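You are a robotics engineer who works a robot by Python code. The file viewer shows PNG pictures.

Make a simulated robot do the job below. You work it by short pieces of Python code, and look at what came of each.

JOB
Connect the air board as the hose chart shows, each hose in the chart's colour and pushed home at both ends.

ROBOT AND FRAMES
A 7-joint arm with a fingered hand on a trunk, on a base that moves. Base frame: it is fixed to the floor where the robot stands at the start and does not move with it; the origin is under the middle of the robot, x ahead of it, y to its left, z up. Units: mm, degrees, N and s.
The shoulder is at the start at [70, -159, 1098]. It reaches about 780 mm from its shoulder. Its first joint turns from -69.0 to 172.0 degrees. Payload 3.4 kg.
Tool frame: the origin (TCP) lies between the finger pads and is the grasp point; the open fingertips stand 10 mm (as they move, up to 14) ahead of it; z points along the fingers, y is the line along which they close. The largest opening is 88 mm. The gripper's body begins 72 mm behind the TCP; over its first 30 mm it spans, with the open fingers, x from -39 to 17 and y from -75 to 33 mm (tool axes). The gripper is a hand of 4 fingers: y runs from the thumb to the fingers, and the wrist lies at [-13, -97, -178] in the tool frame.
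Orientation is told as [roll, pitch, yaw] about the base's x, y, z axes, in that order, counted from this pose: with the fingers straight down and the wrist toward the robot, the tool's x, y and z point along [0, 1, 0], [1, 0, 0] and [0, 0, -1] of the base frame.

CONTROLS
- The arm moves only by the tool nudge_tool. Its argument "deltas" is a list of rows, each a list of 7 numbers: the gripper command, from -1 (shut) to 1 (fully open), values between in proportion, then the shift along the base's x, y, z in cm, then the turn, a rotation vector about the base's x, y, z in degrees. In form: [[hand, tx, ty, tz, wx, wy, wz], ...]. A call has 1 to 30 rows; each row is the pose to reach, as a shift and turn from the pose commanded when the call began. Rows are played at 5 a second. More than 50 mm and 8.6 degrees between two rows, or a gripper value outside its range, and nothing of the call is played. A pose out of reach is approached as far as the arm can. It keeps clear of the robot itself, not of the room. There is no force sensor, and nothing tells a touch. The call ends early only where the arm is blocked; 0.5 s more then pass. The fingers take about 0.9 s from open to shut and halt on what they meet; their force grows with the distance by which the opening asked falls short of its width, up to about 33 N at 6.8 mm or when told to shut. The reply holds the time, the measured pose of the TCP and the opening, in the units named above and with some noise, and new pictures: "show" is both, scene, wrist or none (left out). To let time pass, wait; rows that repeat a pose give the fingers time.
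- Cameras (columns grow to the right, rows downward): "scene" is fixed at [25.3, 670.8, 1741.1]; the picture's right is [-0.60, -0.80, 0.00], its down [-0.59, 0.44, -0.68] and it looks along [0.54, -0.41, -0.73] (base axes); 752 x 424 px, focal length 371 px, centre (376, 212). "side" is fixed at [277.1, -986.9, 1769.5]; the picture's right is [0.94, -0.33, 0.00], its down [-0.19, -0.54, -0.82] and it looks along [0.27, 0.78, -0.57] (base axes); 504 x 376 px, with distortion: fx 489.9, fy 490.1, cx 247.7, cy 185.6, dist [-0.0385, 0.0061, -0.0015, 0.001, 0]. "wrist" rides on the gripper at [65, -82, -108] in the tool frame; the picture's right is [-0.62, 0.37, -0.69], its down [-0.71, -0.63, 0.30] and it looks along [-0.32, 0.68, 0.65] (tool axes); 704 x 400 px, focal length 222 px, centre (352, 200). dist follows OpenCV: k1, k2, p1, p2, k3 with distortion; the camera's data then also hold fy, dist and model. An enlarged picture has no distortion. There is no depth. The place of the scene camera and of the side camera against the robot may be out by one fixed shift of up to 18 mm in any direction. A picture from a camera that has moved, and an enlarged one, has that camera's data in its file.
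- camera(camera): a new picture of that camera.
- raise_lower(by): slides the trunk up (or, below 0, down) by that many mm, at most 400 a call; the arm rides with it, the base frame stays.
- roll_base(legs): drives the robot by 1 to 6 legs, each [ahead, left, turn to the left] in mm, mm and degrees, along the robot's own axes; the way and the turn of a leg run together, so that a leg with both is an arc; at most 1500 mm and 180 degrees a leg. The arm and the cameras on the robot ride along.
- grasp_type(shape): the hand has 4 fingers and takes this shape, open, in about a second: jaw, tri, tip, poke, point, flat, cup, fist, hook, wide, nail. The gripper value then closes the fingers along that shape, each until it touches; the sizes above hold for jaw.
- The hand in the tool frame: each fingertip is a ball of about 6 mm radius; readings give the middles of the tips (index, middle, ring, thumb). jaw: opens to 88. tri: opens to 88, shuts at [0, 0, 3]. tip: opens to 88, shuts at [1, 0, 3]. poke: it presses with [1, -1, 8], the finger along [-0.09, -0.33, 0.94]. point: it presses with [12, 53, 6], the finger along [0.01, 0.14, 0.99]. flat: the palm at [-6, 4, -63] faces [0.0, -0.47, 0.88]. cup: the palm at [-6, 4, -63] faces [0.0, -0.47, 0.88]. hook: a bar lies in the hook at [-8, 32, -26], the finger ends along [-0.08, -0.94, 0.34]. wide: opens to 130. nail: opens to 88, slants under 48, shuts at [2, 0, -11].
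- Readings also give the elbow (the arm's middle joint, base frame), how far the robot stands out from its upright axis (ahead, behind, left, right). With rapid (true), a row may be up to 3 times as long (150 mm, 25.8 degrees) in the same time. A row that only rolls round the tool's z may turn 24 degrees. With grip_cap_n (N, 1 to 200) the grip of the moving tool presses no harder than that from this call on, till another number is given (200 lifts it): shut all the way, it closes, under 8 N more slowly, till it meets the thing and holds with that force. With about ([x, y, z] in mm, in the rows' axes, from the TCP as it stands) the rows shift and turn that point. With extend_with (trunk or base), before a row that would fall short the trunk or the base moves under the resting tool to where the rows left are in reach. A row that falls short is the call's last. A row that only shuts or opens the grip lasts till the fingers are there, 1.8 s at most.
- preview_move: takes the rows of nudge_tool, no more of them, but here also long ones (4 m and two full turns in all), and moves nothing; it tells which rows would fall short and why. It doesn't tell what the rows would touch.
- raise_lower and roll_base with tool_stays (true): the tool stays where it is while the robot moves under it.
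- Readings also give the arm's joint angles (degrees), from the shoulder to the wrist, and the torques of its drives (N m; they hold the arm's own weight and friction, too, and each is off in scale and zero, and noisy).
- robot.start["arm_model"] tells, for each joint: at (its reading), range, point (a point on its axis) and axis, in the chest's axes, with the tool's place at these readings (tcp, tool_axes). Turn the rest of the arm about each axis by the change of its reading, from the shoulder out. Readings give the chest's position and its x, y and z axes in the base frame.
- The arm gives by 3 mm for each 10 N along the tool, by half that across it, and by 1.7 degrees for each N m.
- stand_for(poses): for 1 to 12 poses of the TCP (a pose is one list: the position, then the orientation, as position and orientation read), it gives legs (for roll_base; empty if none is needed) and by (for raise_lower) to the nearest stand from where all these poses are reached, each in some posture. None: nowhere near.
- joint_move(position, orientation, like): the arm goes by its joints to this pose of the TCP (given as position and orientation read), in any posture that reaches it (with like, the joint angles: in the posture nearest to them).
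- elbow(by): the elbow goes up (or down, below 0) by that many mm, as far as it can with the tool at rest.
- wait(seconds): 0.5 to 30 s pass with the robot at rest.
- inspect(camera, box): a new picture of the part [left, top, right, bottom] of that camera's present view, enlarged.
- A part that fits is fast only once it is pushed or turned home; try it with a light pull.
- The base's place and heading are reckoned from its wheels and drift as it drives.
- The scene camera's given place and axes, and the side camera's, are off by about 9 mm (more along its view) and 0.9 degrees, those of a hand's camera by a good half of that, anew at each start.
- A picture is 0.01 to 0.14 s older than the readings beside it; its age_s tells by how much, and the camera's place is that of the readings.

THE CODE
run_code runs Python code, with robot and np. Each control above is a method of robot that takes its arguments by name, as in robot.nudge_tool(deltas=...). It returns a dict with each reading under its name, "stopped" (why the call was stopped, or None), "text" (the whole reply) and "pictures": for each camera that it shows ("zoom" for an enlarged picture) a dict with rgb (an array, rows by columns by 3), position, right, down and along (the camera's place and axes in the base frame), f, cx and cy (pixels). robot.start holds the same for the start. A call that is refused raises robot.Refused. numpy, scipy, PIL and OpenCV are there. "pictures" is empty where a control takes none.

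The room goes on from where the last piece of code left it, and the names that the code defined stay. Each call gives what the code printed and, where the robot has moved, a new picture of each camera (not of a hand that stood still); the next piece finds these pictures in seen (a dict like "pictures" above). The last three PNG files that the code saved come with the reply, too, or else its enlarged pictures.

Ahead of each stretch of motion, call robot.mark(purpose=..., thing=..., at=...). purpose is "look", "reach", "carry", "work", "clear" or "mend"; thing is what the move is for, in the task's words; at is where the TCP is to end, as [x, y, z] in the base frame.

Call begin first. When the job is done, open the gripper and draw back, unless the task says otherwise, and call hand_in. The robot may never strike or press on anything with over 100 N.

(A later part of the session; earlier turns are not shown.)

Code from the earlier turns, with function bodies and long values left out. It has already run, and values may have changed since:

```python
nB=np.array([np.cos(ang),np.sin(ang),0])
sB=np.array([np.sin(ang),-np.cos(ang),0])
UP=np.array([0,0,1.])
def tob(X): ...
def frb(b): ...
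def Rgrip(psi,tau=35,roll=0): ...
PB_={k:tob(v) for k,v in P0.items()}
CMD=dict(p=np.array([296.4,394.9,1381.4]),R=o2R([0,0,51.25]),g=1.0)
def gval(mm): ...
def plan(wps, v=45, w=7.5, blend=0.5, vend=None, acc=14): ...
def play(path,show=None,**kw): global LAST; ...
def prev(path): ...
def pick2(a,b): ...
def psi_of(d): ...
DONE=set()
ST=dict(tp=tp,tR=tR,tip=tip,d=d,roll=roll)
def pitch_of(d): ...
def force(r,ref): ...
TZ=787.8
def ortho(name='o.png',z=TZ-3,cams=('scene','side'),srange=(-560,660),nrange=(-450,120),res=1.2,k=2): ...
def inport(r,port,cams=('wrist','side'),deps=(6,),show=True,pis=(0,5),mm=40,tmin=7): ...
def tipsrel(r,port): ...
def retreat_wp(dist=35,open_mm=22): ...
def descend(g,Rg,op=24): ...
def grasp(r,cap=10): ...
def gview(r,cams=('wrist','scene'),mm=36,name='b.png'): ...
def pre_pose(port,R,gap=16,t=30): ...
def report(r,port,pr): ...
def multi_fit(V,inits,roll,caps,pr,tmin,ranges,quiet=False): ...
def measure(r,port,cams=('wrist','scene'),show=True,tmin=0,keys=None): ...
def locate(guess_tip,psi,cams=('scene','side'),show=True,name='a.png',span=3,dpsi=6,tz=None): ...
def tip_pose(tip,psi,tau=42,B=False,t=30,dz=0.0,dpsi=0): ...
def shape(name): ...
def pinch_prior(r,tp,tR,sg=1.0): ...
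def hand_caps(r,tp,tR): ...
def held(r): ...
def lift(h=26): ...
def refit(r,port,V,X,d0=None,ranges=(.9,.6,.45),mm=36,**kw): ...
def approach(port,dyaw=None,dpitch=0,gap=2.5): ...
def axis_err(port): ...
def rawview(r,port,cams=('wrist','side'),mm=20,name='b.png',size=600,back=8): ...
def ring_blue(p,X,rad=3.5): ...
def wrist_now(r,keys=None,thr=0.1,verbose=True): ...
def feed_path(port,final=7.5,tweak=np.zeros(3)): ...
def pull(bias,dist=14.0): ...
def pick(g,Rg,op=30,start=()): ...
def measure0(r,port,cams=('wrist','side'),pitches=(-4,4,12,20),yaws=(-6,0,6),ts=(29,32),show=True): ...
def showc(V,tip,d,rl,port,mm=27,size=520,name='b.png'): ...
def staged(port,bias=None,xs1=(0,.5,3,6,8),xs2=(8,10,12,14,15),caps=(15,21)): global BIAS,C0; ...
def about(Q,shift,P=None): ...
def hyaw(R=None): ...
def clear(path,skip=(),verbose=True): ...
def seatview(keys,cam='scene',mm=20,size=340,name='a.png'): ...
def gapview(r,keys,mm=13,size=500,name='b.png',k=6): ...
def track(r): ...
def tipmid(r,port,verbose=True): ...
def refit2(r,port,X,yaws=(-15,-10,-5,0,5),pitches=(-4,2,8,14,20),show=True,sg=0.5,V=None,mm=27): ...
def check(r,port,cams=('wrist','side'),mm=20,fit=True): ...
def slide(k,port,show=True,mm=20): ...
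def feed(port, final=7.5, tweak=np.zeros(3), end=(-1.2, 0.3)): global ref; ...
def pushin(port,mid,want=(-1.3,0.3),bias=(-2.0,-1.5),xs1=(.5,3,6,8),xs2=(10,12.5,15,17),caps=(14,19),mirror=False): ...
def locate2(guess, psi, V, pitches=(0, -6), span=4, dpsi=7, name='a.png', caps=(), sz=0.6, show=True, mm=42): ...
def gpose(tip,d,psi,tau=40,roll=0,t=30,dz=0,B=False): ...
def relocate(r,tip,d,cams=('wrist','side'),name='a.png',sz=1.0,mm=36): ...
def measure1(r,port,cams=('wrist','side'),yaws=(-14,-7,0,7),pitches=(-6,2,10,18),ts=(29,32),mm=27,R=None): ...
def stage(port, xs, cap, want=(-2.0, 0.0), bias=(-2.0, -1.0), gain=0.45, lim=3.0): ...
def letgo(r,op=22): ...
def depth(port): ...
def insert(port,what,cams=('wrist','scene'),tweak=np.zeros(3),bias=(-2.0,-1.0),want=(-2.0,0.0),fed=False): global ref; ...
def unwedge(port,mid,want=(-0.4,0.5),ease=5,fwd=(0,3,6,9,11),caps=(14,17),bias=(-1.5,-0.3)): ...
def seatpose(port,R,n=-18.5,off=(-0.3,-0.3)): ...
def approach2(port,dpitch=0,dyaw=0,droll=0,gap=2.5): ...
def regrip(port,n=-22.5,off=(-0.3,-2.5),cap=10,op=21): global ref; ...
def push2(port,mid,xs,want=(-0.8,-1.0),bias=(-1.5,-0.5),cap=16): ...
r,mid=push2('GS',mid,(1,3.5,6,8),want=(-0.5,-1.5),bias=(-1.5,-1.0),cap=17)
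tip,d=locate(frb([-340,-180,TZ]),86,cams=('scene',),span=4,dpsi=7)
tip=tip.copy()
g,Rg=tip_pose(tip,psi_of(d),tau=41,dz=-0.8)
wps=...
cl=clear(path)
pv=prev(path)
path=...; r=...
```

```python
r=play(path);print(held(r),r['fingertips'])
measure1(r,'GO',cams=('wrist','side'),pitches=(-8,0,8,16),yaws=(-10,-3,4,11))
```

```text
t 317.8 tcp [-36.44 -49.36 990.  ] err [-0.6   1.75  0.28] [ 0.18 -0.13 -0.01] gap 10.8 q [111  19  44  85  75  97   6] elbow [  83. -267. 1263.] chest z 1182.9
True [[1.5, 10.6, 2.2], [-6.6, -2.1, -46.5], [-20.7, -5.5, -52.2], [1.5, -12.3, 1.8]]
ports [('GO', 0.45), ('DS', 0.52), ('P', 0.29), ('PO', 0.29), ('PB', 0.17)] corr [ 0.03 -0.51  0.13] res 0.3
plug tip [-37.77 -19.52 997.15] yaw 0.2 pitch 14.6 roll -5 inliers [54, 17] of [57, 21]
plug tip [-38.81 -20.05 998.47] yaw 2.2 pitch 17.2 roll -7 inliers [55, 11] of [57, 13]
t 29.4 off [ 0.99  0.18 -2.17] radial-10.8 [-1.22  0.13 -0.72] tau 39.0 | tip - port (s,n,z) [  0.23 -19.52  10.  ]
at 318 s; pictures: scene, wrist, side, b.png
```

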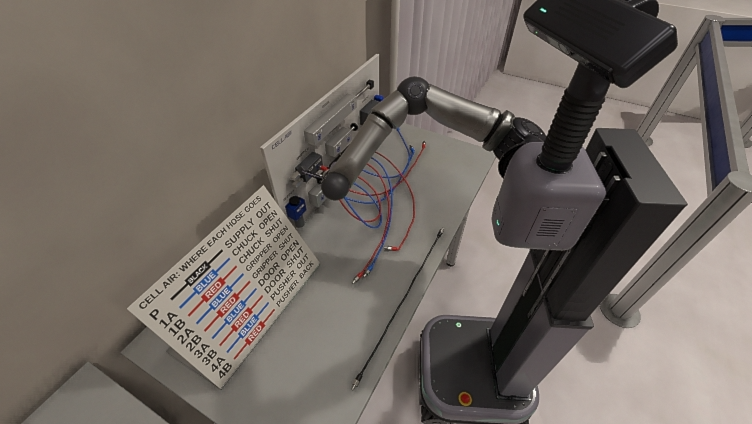

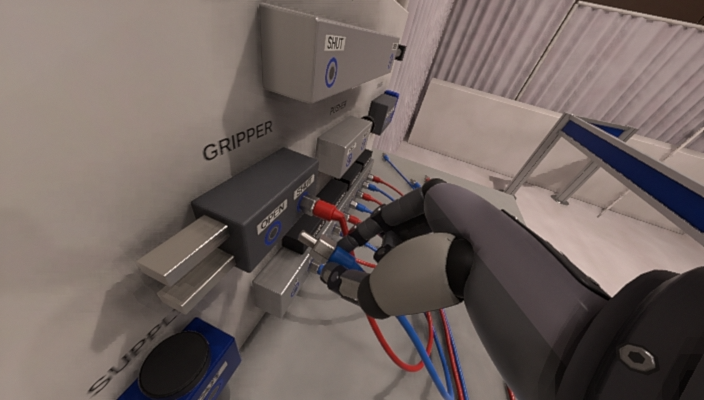

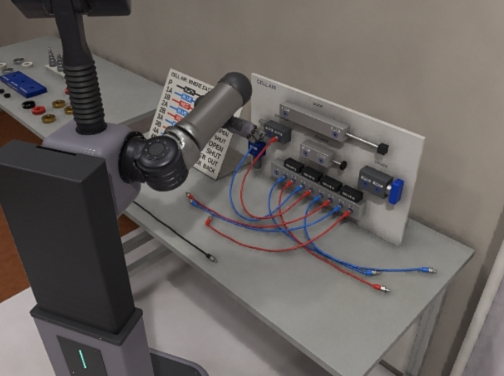

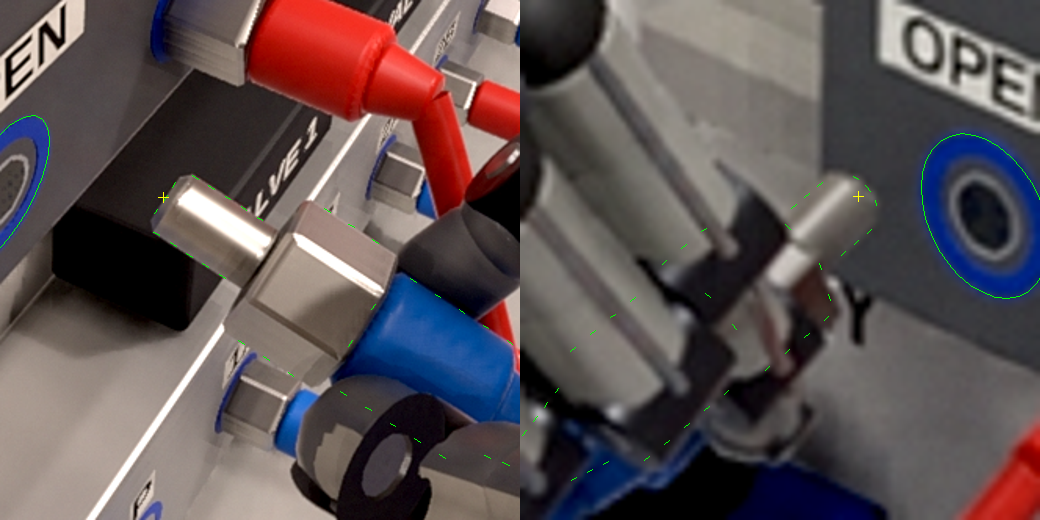

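```python
r=approach2('GO',dpitch=-11);check(r,'GO',cams=('wrist','side'))
```

```text
clear [('plugGS', (np.float64(13.1), 'kn2', 5)), ('grip', (np.float64(18.7), 'ix', 5)), ('door', (np.float64(35.5), 'ix2', 5)), ('board', (np.float64(36.4), 'cam', 5))]
t 319.4 tcp [-35.61 -34.5  986.2 ] err [0.45 0.38 0.6 ] [ 0.14  0.07 -0.07] gap 10.8 q [109  18  46  74  81  96 -10] elbow [  80. -264. 1254.] chest z 1182.9
tracked [ 0.08 -2.99 -0.15] [0.08 0.03]
plug tip [-37.26  -2.97 987.4 ] yaw -0.6 pitch 3.8 roll -9 inliers [41, 10] of [50, 13]
plug tip [-38.83  -3.4  989.45] yaw 1.5 pitch 6.4 roll -11 inliers [34, 11] of [48, 15]
fitted  [ 0.74 -2.97  0.25] [0.77 0.45]
at 319 s; pictures: scene, wrist, side, b.png
```

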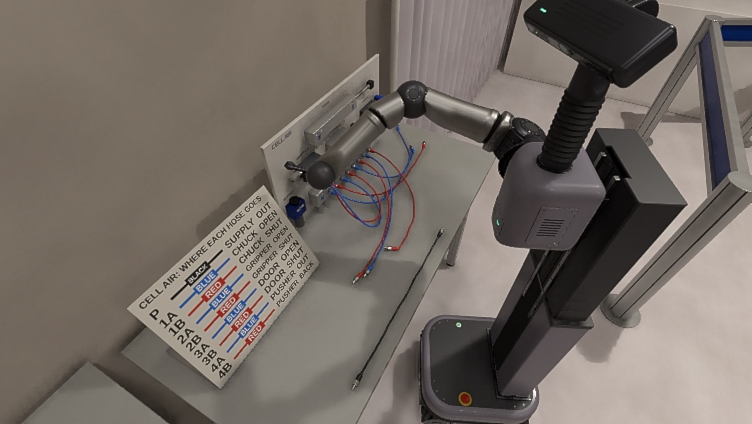

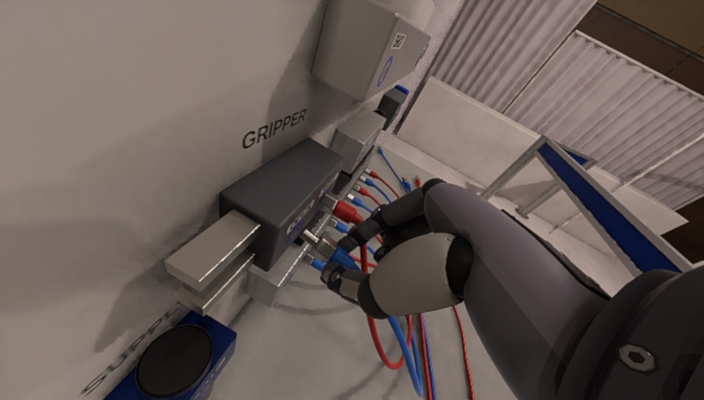

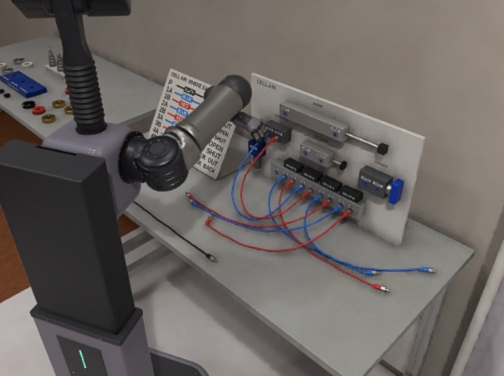

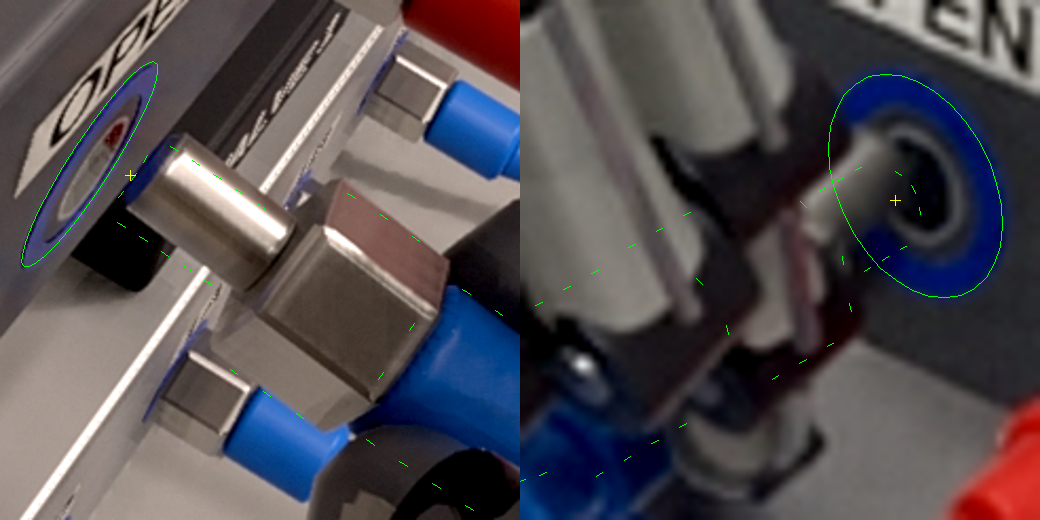

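```python
X,e=pick2(('v0',146,167),('v1',886,160));print(e,tob(X)-PB_['GO'])
refit2(r,'GO',X,yaws=(-6,0,6),pitches=(6,11,16,21),sg=1.0,mm=20);print(axis_err('GO'))
```

```text
[0.3968610577474757, 0.3968610577473041] [-0.04 -3.79  3.47]
plug tip [-38.7   -4.14 991.42] yaw 4.8 pitch 16.2 roll -7 inliers [56, 18] of [56, 21]
plug tip [-38.71  -4.13 991.45] yaw 4.8 pitch 16.2 roll -7 inliers [56, 17] of [56, 21]
t 29.3 off [ 0.07  1.48 -0.18] radial-10.8 [ 1.23 -0.2  -0.21] tau 28.1 | tip - port (s,n,z) [-0.69 -4.14  4.27]
[-1.05  5.47]
at 319 s; pictures: b.png
```

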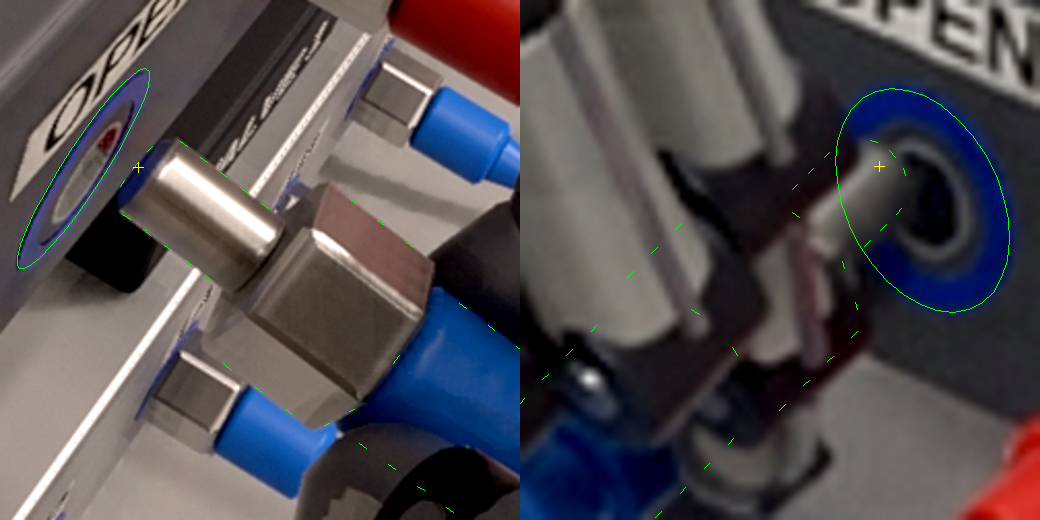

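```python
r=approach2('GO',gap=2.2);check(r,'GO',cams=('wrist','side'))
```

```text
clear [('plugGS', (np.float64(9.0), 'kn2', 2)), ('grip', (np.float64(16.6), 'ix', 2)), ('board', (np.float64(34.4), 'cam', 2)), ('door', (np.float64(34.5), 'ix2', 2))]
t 320.1 tcp [-34.82 -33.11 981.  ] err [ 0.36 -0.17  0.3 ] [ 0.23 -0.11 -0.15] gap 10.8 q [108  18  46  74  81  96  -9] elbow [  79. -264. 1251.] chest z 1182.9
tracked [-0.42 -2.69 -1.19] [-0.65 -0.4 ]
plug tip [-38.1   -2.69 985.75] yaw 4.2 pitch 15.8 roll -7 inliers [56, 16] of [57, 19]
plug tip [-38.09  -2.69 985.75] yaw 4.2 pitch 15.8 roll -7 inliers [56, 16] of [57, 19]
fitted  [-0.1  -2.69 -1.4 ] [-0.29 -0.63]
at 320 s; pictures: scene, wrist, side, b.png
```

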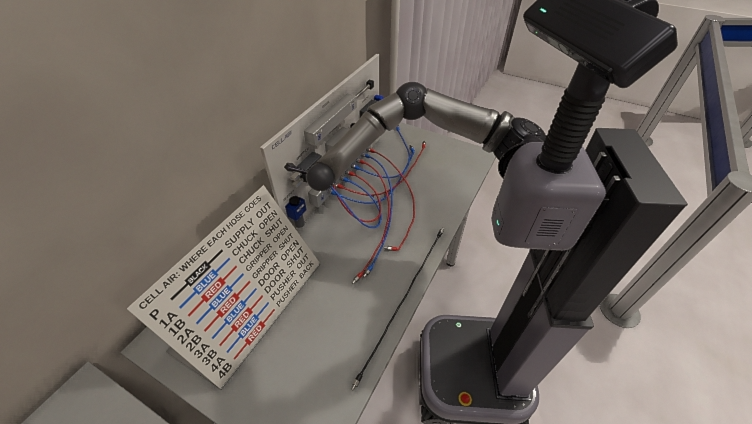

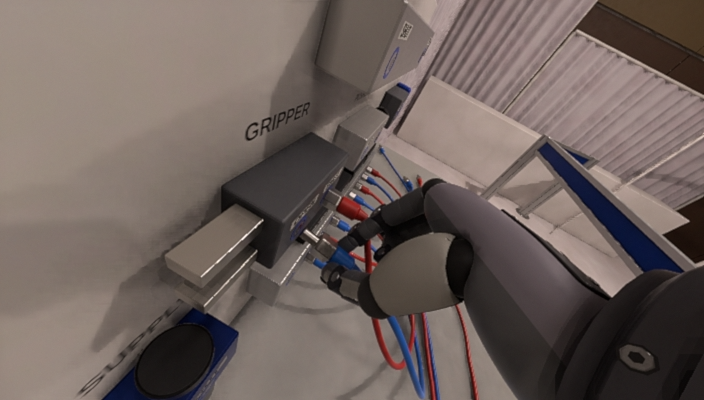

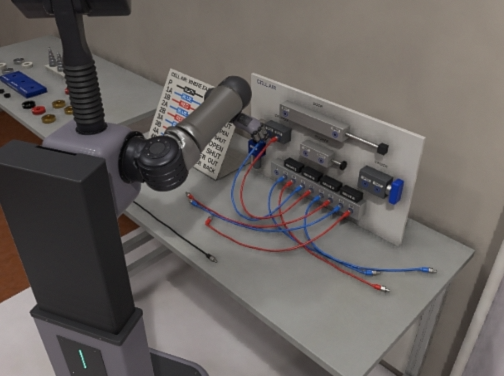

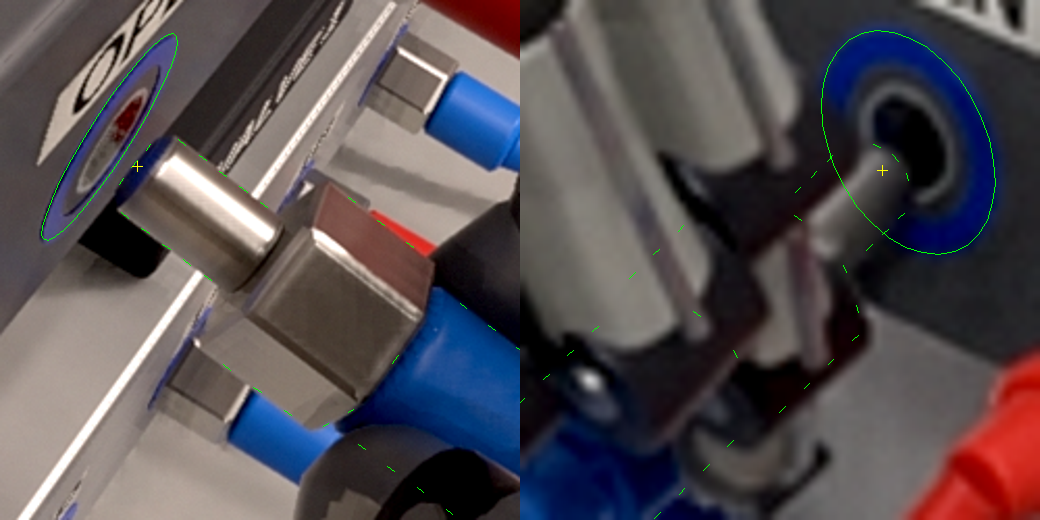

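```python
robot.mark(purpose='work',thing='blue hose into GRIPPER OPEN',at=(CMD['p']+17*nB+8*UP).tolist())
ref=dict(r);r=play(feed_path('GO'));print('F',force(r,ref),r['fingertips'][0],r['fingertips'][3])
inport(r,'GO',cams=('wrist','side'),deps=(3,5),pis=(-3,3,9),mm=30,tmin=4)
```

```text
t 321.9 tcp [-36.52 -26.82 990.4 ] err [ 0.65 -2.87  0.32] [ 0.05  0.02 -0.27] gap 6.3 q [108  18  46  70  81  96 -12] elbow [  77. -266. 1251.] chest z 1182.6
F [-1.65  4.26  1.6 ] [1.0, 10.2, 4.4] [-0.6, -10.7, 1.6]
ports [('GO', 0.14), ('DS', 0.18)] corr [-0.34 -0.31 -0.43] res 0.1
plug tip [-39.43   4.46 988.48] yaw 4.3 pitch 4.7 roll -5 inliers [41, 18] of [42, 20]
plug tip [-39.42   4.45 988.46] yaw 4.3 pitch 4.7 roll -5 inliers [40, 18] of [41, 20]
tips rel port [ 11.75 -22.52   0.44] [ -9.12 -25.72  -0.68] tool err [ 0.42 -1.76 -0.48]
at 322 s; pictures: scene, wrist, side, b.png
```

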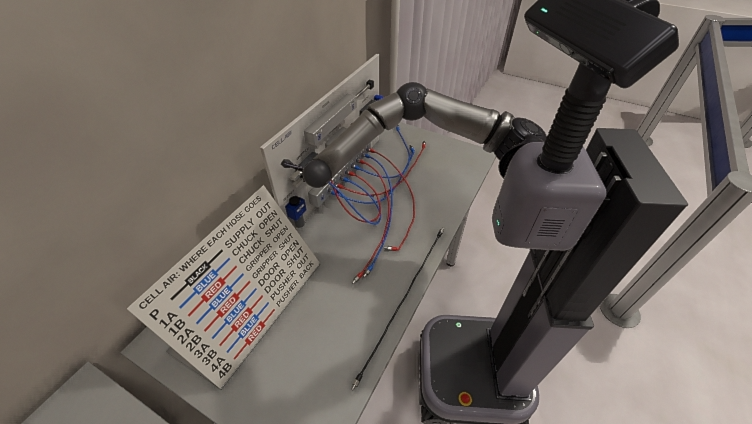

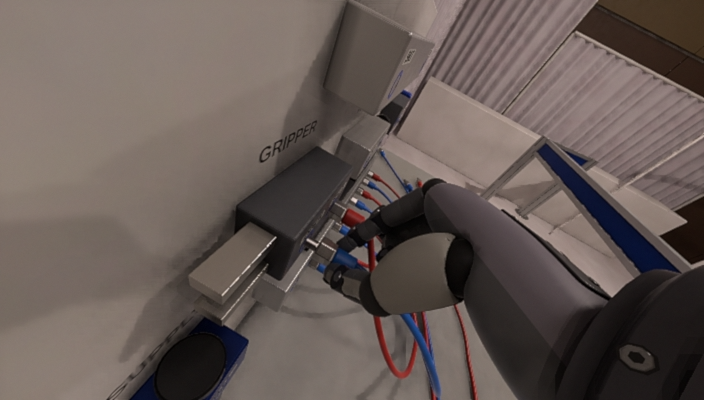

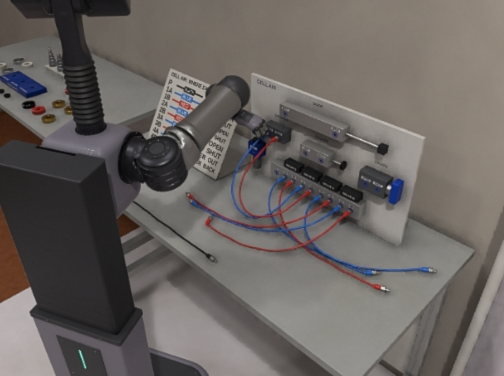

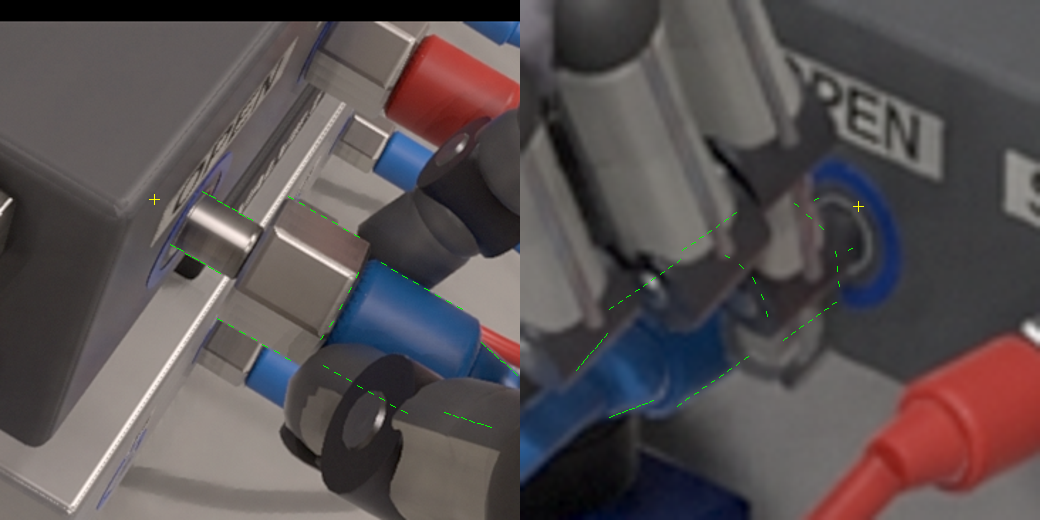

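```python
r,mid=push2('GO',[1.3,0,-0.1],(.5,3,5.5,7.5),want=(-0.7,0.2),bias=(-2,-1.5),cap=13)
inport(r,'GO',cams=('wrist','side'),deps=(5,7,9),pis=(-2,4),mm=30,tmin=8)
```

```text
t 323.1 tcp [-38.57 -21.02 990.5 ] err [ 1.59 -4.57  0.87] [ 0.    0.11 -0.29] gap 5.0 q [107  16  46  68  81  95 -14] elbow [  70. -265. 1245.] chest z 1182.7
F [-2.35 10.8  -0.58] [-0.2, 9.2, 3.9] [-0.9, -10.9, 2.3]
index [  7.62 -19.78   1.08] thumb [-12.41 -21.59  -0.57] mid [ -2.39 -20.68   0.25]
ports [] corr [0. 0. 0.] res -1.0
plug tip [-39.41   7.04 985.92] yaw 2.8 pitch -2.5 roll 3 inliers [23, 21] of [31, 23]
plug tip [-39.58   7.08 986.27] yaw 3.1 pitch -2.0 roll 34 inliers [25, 19] of [28, 21]
tips rel port [  7.61 -19.74   1.05] [-12.42 -21.55  -0.6 ] tool err [ 0.21 -5.14  0.83]
at 323 s; pictures: scene, wrist, side, b.png
```

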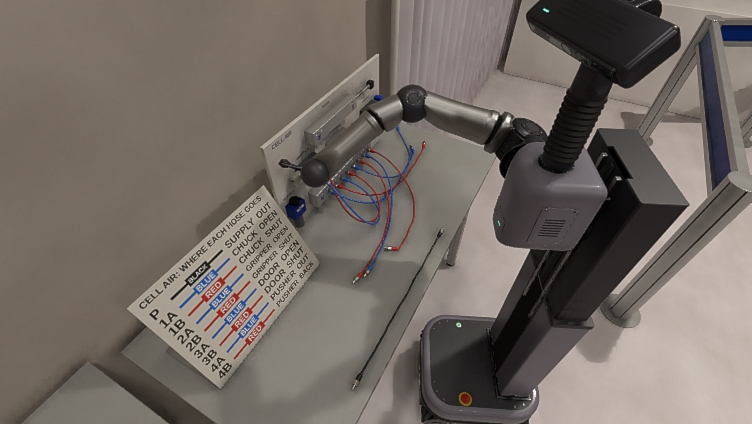

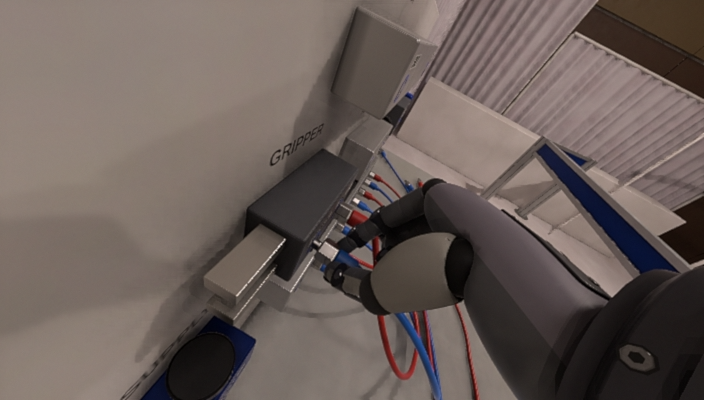

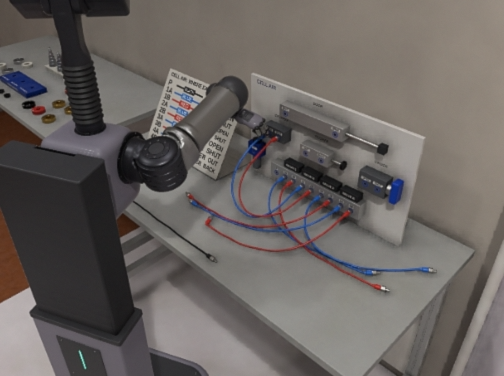

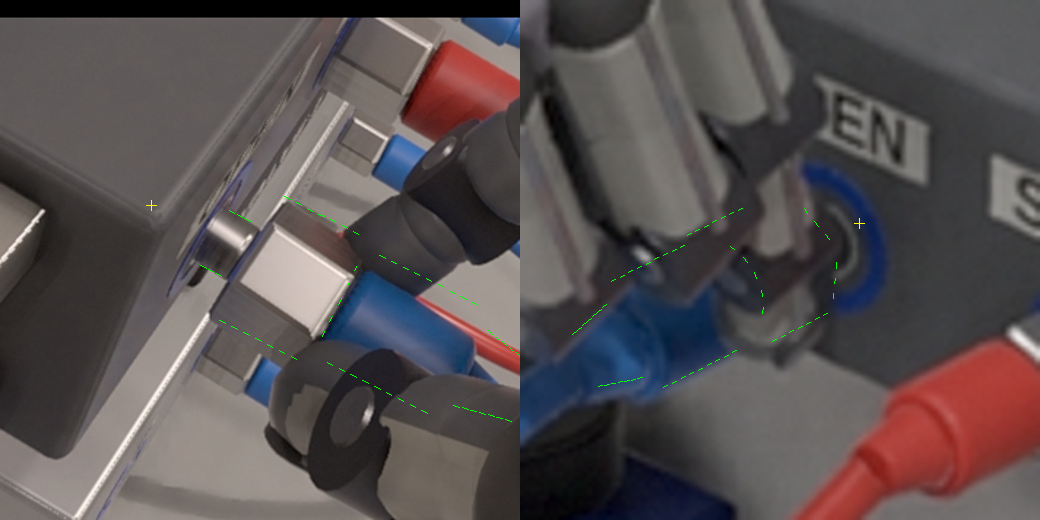

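```python
r,mid=push2('GO',mid,(1.5,4,6.5,8.5,10),want=(-1.2,-0.2),bias=(-1.5,-1.5),cap=16);gapview(r,['GO','GS'],name='a.png')
```

```text
t 324.5 tcp [-40.26 -16.51 990.7 ] err [ -0.29 -10.07   2.52] [ 0.    0.11 -0.29] gap 4.6 q [106  16  46  64  81  95 -16] elbow [  61. -264. 1243.] chest z 1183.1
F [-3.47 18.61 -2.89] [0.5, 9.9, 4.1] [-0.7, -8.9, 2.2]
index [  8.37 -12.95   1.88] thumb [-10.36 -15.29   0.43] mid [ -1.   -14.12   1.16]
at 325 s; pictures: scene, wrist, side, a.png
```

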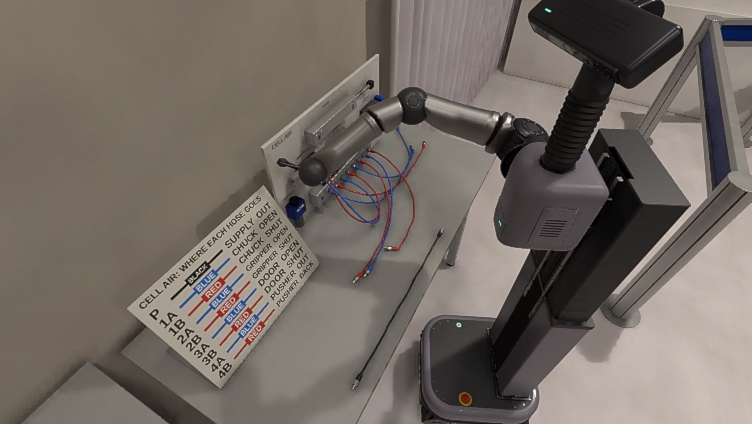

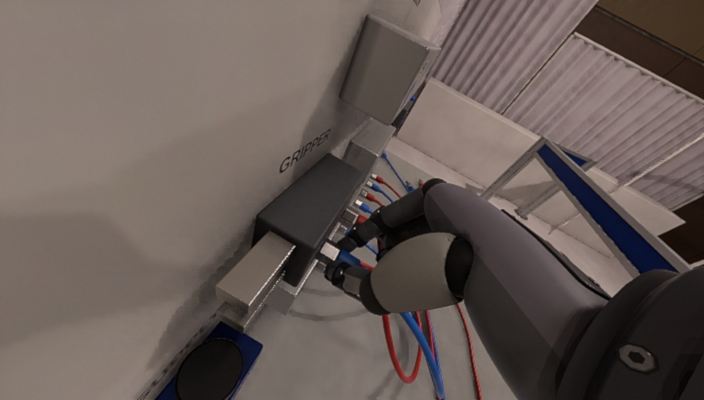

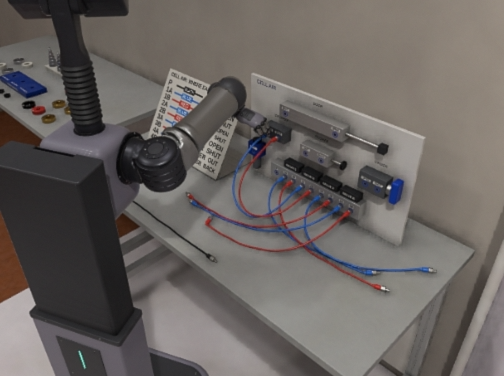

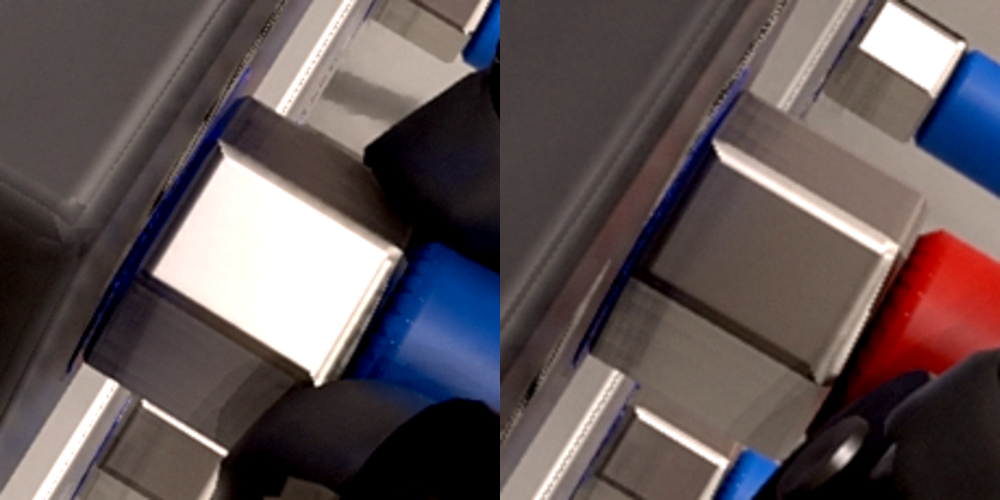

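```python
robot.mark(purpose='clear',thing='blue hose in GRIPPER OPEN',at=(CMD['p']+35*(0.75*UP-0.66*nB)).tolist())
r=letgo(r,20);DONE.add('GO');gapview(r,['GO','GS'])
ortho(srange=(-480,660),res=1.1)
tip,d=locate(frb([-37,-255,TZ]),17,span=4,dpsi=7);print(tob(tip),psi_of(d))
```

```text
t 325.5 tcp [-40.61 -17.68 991.5 ] err [-0.33 -0.66  0.67] [ 0.18 -0.02 -0.16] gap 17.3 q [107  16  46  67  81  95 -14] elbow [  67. -268. 1245.] chest z 1183.5
plug tip [ -41.83 -256.67  787.23] yaw 22.3 pitch -0.3 roll -4 inliers [64, 56] of [73, 66]
plug tip [ -41.83 -256.69  787.23] yaw 22.4 pitch -0.3 roll 56 inliers [63, 56] of [73, 66]
[ -41.83 -256.67  787.23] 22.33556415473735
at 326 s; pictures: scene, wrist, side, b.png, o.png, a.png
```

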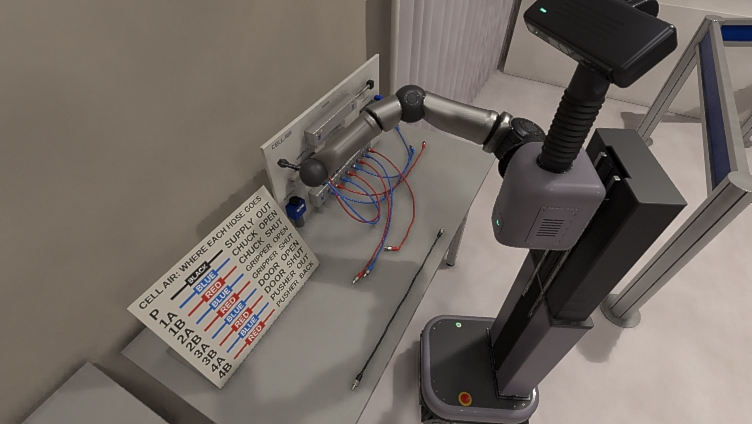

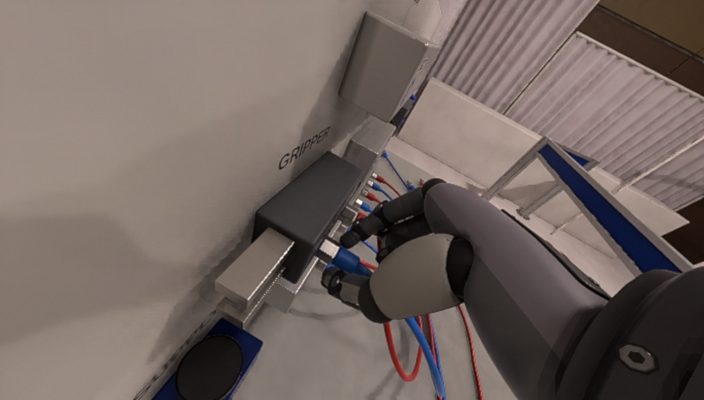

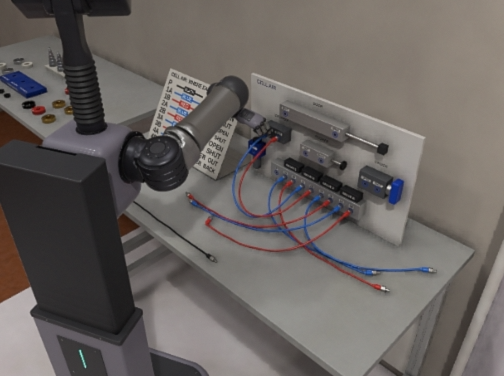

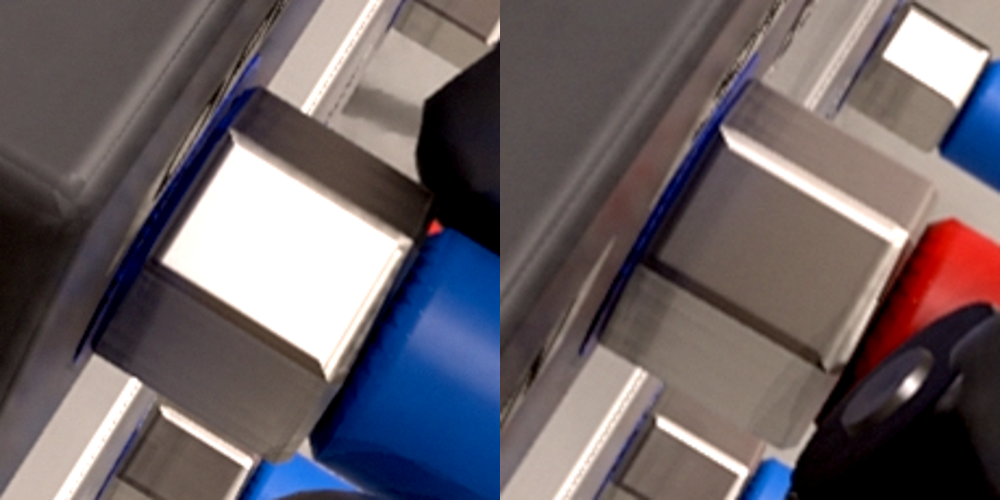

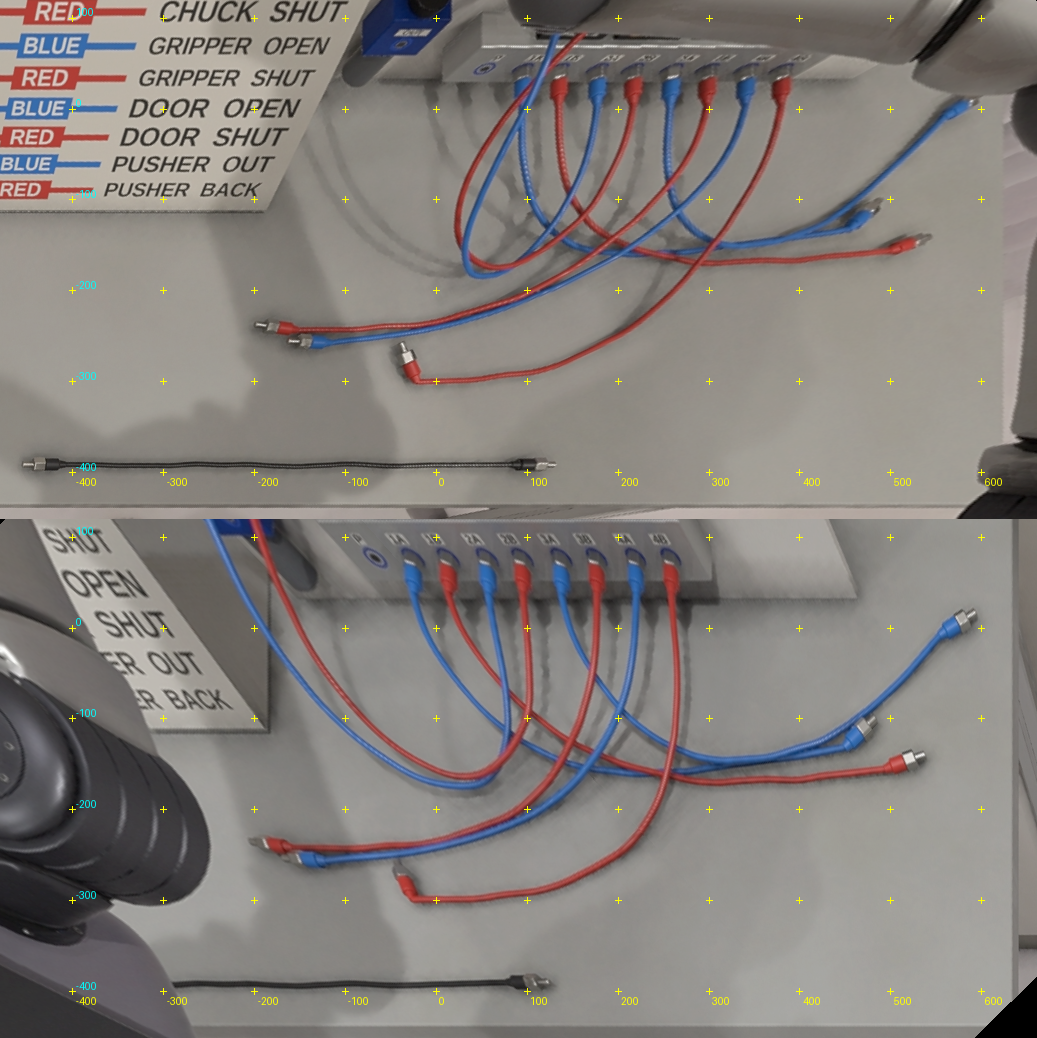

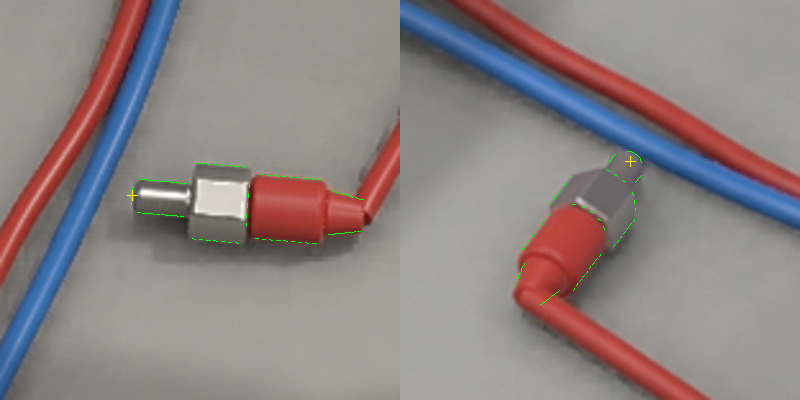

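```python
g,Rg=tip_pose(tip,psi_of(d),tau=41,dz=-1.0)
wps=[retreat_wp(35,20),(frb([-50,-170,1020]),Rgrip(8,33,-4),gval(24),40),(frb([-35,-280,900]),Rgrip(20,40),gval(28),45)]
path=plan(wps+[(g+12*UP,Rg,gval(28),30),(g-0.5*UP,Rg,gval(28),10)]);cl=clear(path);pv=prev(path)
if cl>2 and 'every row' in pv['text']:
    robot.mark(purpose='reach',thing='free end of the red 4B hose',at=g.tolist())
    r,ok=pick(g,Rg,op=28,start=wps);print(ok)
    tp,tR=wrist_now(r);print('tips z',(tp+np.array(r['fingertips'])@tR.T)[[0,3],2])
    if ok:
        Rp=Rgrip(0,39,-8);pp_=pre_pose('PB',Rp,18,30)
        robot.mark(purpose='carry',thing='red hose to PUSHER BACK',at=pp_.tolist())
        r=lift(28)
        path=plan([(frb([50,-285,900]),Rgrip(18,40,-2),-1),(frb([140,-210,970]),Rgrip(8,39,-5),-1),(frb([177,-100,980]),Rgrip(0,39,-8),-1),(pp_,Rp,-1,18)],v=28,w=6.5);clear(path);prev(path)
```

```text
clear [('table', (np.float64(4.6), 'kn5', 15)), ('plugGO', (np.float64(11.0), 'kn5', 0)), ('grip', (np.float64(23.2), 'ix', 0)), ('plugGS', (np.float64(23.4), 'kn2', 0))]
16 rows; every row is in reach
fingertips at the last pose, as now bent (base frame): [[585.0, 197.0, 784.0], [546.0, 180.0, 819.0], [535.0, 170.0, 814.0], [561.0, 216.0, 785.0]]
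t 329.3 tcp [ -27.86 -288.38  788.9 ] err [ 0.61 -1.82  0.99] [ 0.16 -0.27  0.03] gap 26.0 q [ 88   2  30 118  55  94  60] elbow [   9. -281. 1147.] chest z 1183.0
t 330.6 tcp [ -26.48 -286.71  790.4 ] err [ 1.99 -0.15  2.49] [ 0.09 -0.35  0.03] gap 8.2 q [ 88   2  30 118  55  94  60] elbow [   8. -281. 1147.] chest z 1182.8
[[0.7, 11.1, 4.2], [-6.7, -3.2, -42.1], [-20.4, -5.8, -47.3], [0.8, -11.2, 3.0]]
True
ports [('P', 0.19)] corr [-0.02 -0.08 -0.2 ] res 0.1
tips z [787.15 788.06]
t 331.9 tcp [ -27.69 -287.13  815.9 ] err [ 0.78 -0.57 -0.01] [-0.07 -0.07 -0.17] gap 6.0 q [ 93   4  31 123  57  95  60] elbow [  11. -274. 1171.] chest z 1182.2
[-0.6, 11.3, 4.1] [0.8, -11.2, 3.0] True
clear [('table', (np.float64(39.1), 'kn5', 0)), ('push', (np.float64(57.4), 'ix', 17)), ('door', (np.float64(57.6), 'cam', 17)), ('rod', (np.float64(67.0), 'ix', 17))]
18 rows; would fall short: row 6, 7, 8, 9, 10 (row 6: joint 4 at its end (1 is at the shoulder); short by 9.0 mm and 0.0 degrees; another posture of the arm reaches the last pose; with extend_with the robot looks for a place from which the rows are in reach)
fingertips at the last pose, as now bent (base frame): [[882.0, 114.0, 977.0], [840.0, 114.0, 1010.0], [826.0, 109.0, 1005.0], [872.0, 134.0, 975.0]]
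at 332 s; pictures: scene, wrist, side, 1601_zoom.png
```

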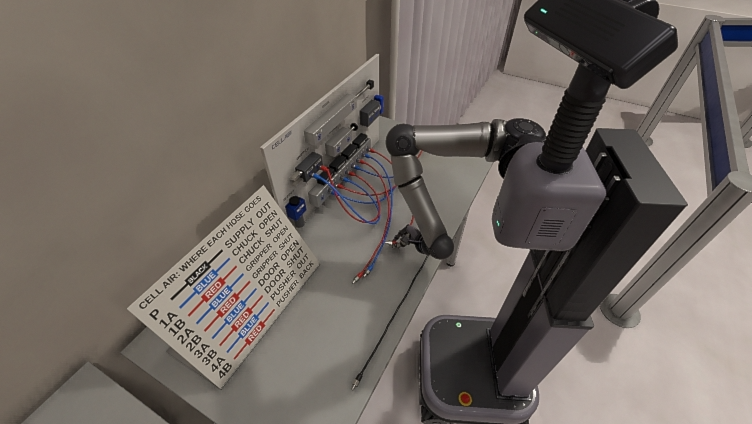

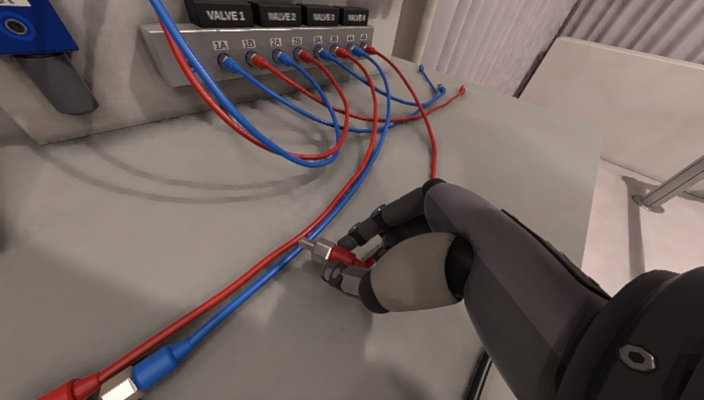

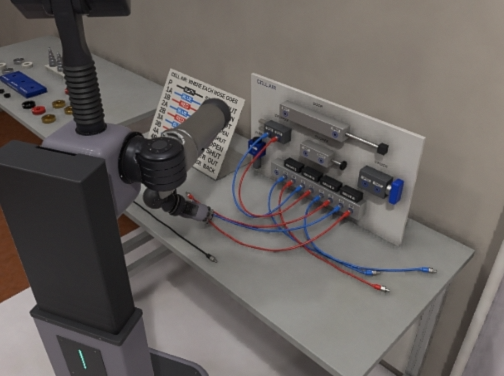

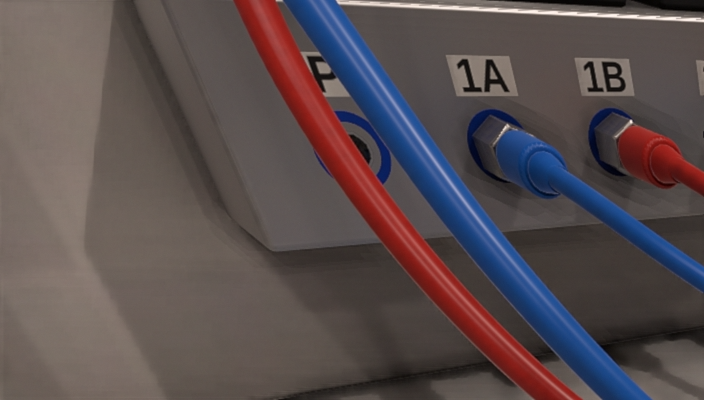

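```python
path=plan([(frb([55,-245,880]),Rgrip(3,38,-2),-1),(frb([140,-165,945]),Rgrip(-6,37,-5),-1),(frb([176,-90,978]),Rgrip(-2,39,-8),-1),(pp_,Rp,-1,18)],v=28,w=6.5);cl=clear(path);pv=prev(path)
if 'every row' in pv['text']:
    r=play(path);print(held(r),r['fingertips'])
    measure1(r,'PB',cams=('wrist','side'),pitches=(-8,0,8,16),yaws=(-10,-3,4,11))
```

```text
clear [('table', (np.float64(37.5), 'kn5', 0)), ('push', (np.float64(57.4), 'ix', 16)), ('door', (np.float64(57.6), 'cam', 16)), ('rod', (np.float64(67.0), 'ix', 16))]
17 rows; every row is in reach
fingertips at the last pose, as now bent (base frame): [[882.0, 114.0, 977.0], [840.0, 114.0, 1010.0], [826.0, 109.0, 1005.0], [872.0, 134.0, 975.0]]
t 335.8 tcp [179.18 -51.46 978.  ] err [ 0.11 -0.35 -0.63] [ 0.09  0.04 -0.04] gap 7.4 q [134  41  10 110  62  78  10] elbow [ 219. -301. 1308.] chest z 1180.5
True [[1.2, 10.8, 4.8], [-6.8, -2.9, -45.7], [-20.6, -4.4, -51.8], [1.8, -10.8, 3.0]]
ports [('PB', 0.51), ('PO', 0.54), ('DO', 0.54), ('CO', 0.25), ('CS', 0.2)] corr [ 0.41 -0.5  -0.42] res 0.2
plug tip [181.79 -20.07 975.66] yaw -7.0 pitch -4.1 roll -10 inliers [60, 5] of [64, 5]
plug tip [182.95 -19.54 974.11] yaw -8.4 pitch -6.3 roll -4 inliers [55, 8] of [63, 8]
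t 28.7 off [ 1.61  1.21 -1.85] radial-10.8 [-0.97  0.44 -1.72] tau 39.0 | tip - port (s,n,z) [  4.89 -20.07  -0.4 ]
at 336 s; pictures: scene, wrist, side, b.png
```

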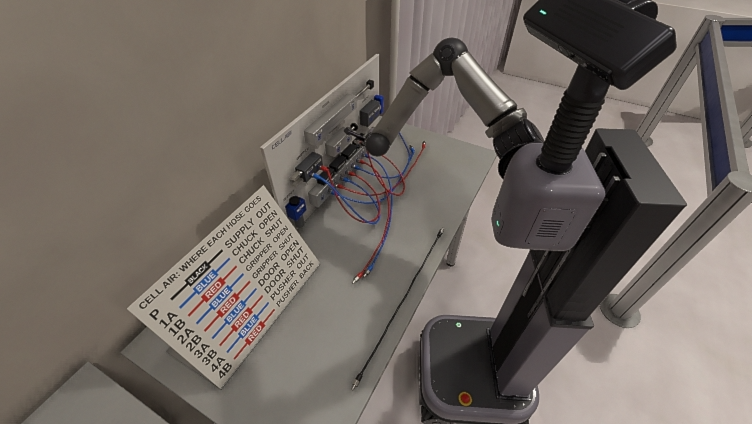

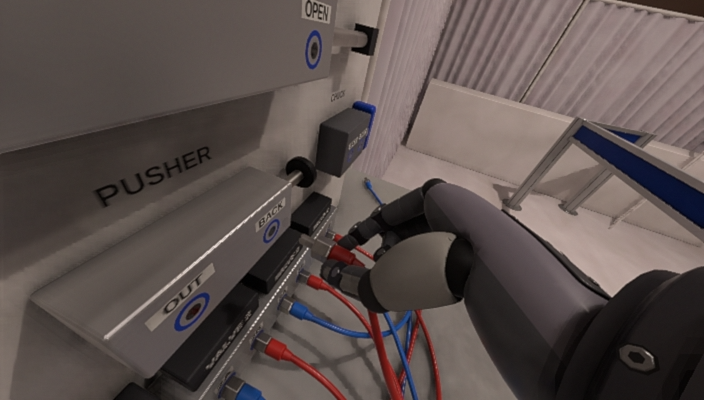

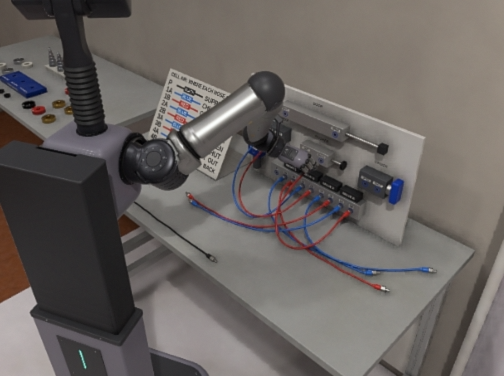

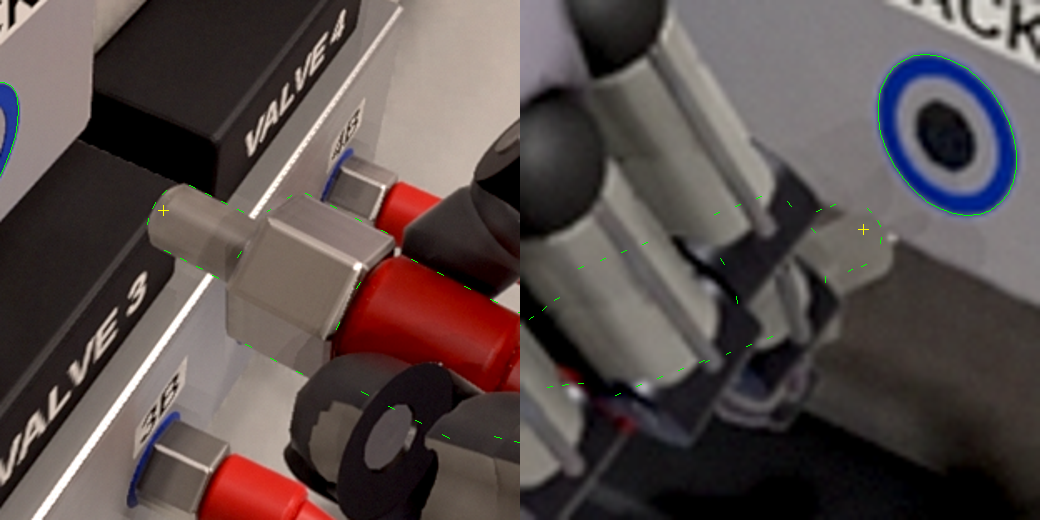

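```python
X,e=pick2(('v0',163,210),('v1',874,246));print(e,tob(X)-PB_['PB'])
refit2(r,'PB',X,yaws=(-12,-8,-4),pitches=(-9,-5,-1),sg=0.4,show=False)
showc(ST['V'],ST['tip'],ST['d'],ST['roll'],'PB',name='a.png')
r=approach2('PB',dpitch=-pitch_of(ST['d'])*0.6);check(r,'PB',cams=('wrist','side'))
```

```text
[0.1211891693905179, 0.12118916939062138] [  6.1  -19.48  -2.02]
plug tip [182.82 -19.48 974.26] yaw -6.1 pitch -3.3 roll -5 inliers [62, 7] of [64, 8]
plug tip [182.82 -19.48 974.25] yaw -6.0 pitch -3.3 roll -6 inliers [62, 7] of [64, 8]
t 29.5 off [ 0.18  2.34 -0.52] radial-10.8 [ 1.95  0.96 -0.56] tau 39.0 | tip - port (s,n,z) [  5.91 -19.48  -1.8 ]
clear [('push', (np.float64(26.0), 'ix', 4)), ('door', (np.float64(29.2), 'cam', 4)), ('rod', (np.float64(37.3), 'ix', 4)), ('board', (np.float64(61.1), 'ix', 4))]
t 337.1 tcp [172.84 -34.65 979.  ] err [-0.05 -0.42 -0.37] [ 0.12 -0.04 -0.15] gap 7.6 q [132  40  12 106  62  78  10] elbow [ 211. -291. 1306.] chest z 1180.5
tracked [-0.16 -2.32  0.28] [0.1  0.23]
plug tip [176.35  -2.97 976.03] yaw -6.9 pitch -3.4 roll -5 inliers [65, 5] of [65, 5]
plug tip [176.36  -2.97 976.02] yaw -6.9 pitch -3.4 roll -5 inliers [65, 5] of [65, 5]
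fitted  [-0.55 -2.97 -0.03] [-0.19 -0.21]
at 337 s; pictures: scene, wrist, side, a.png, b.png
```

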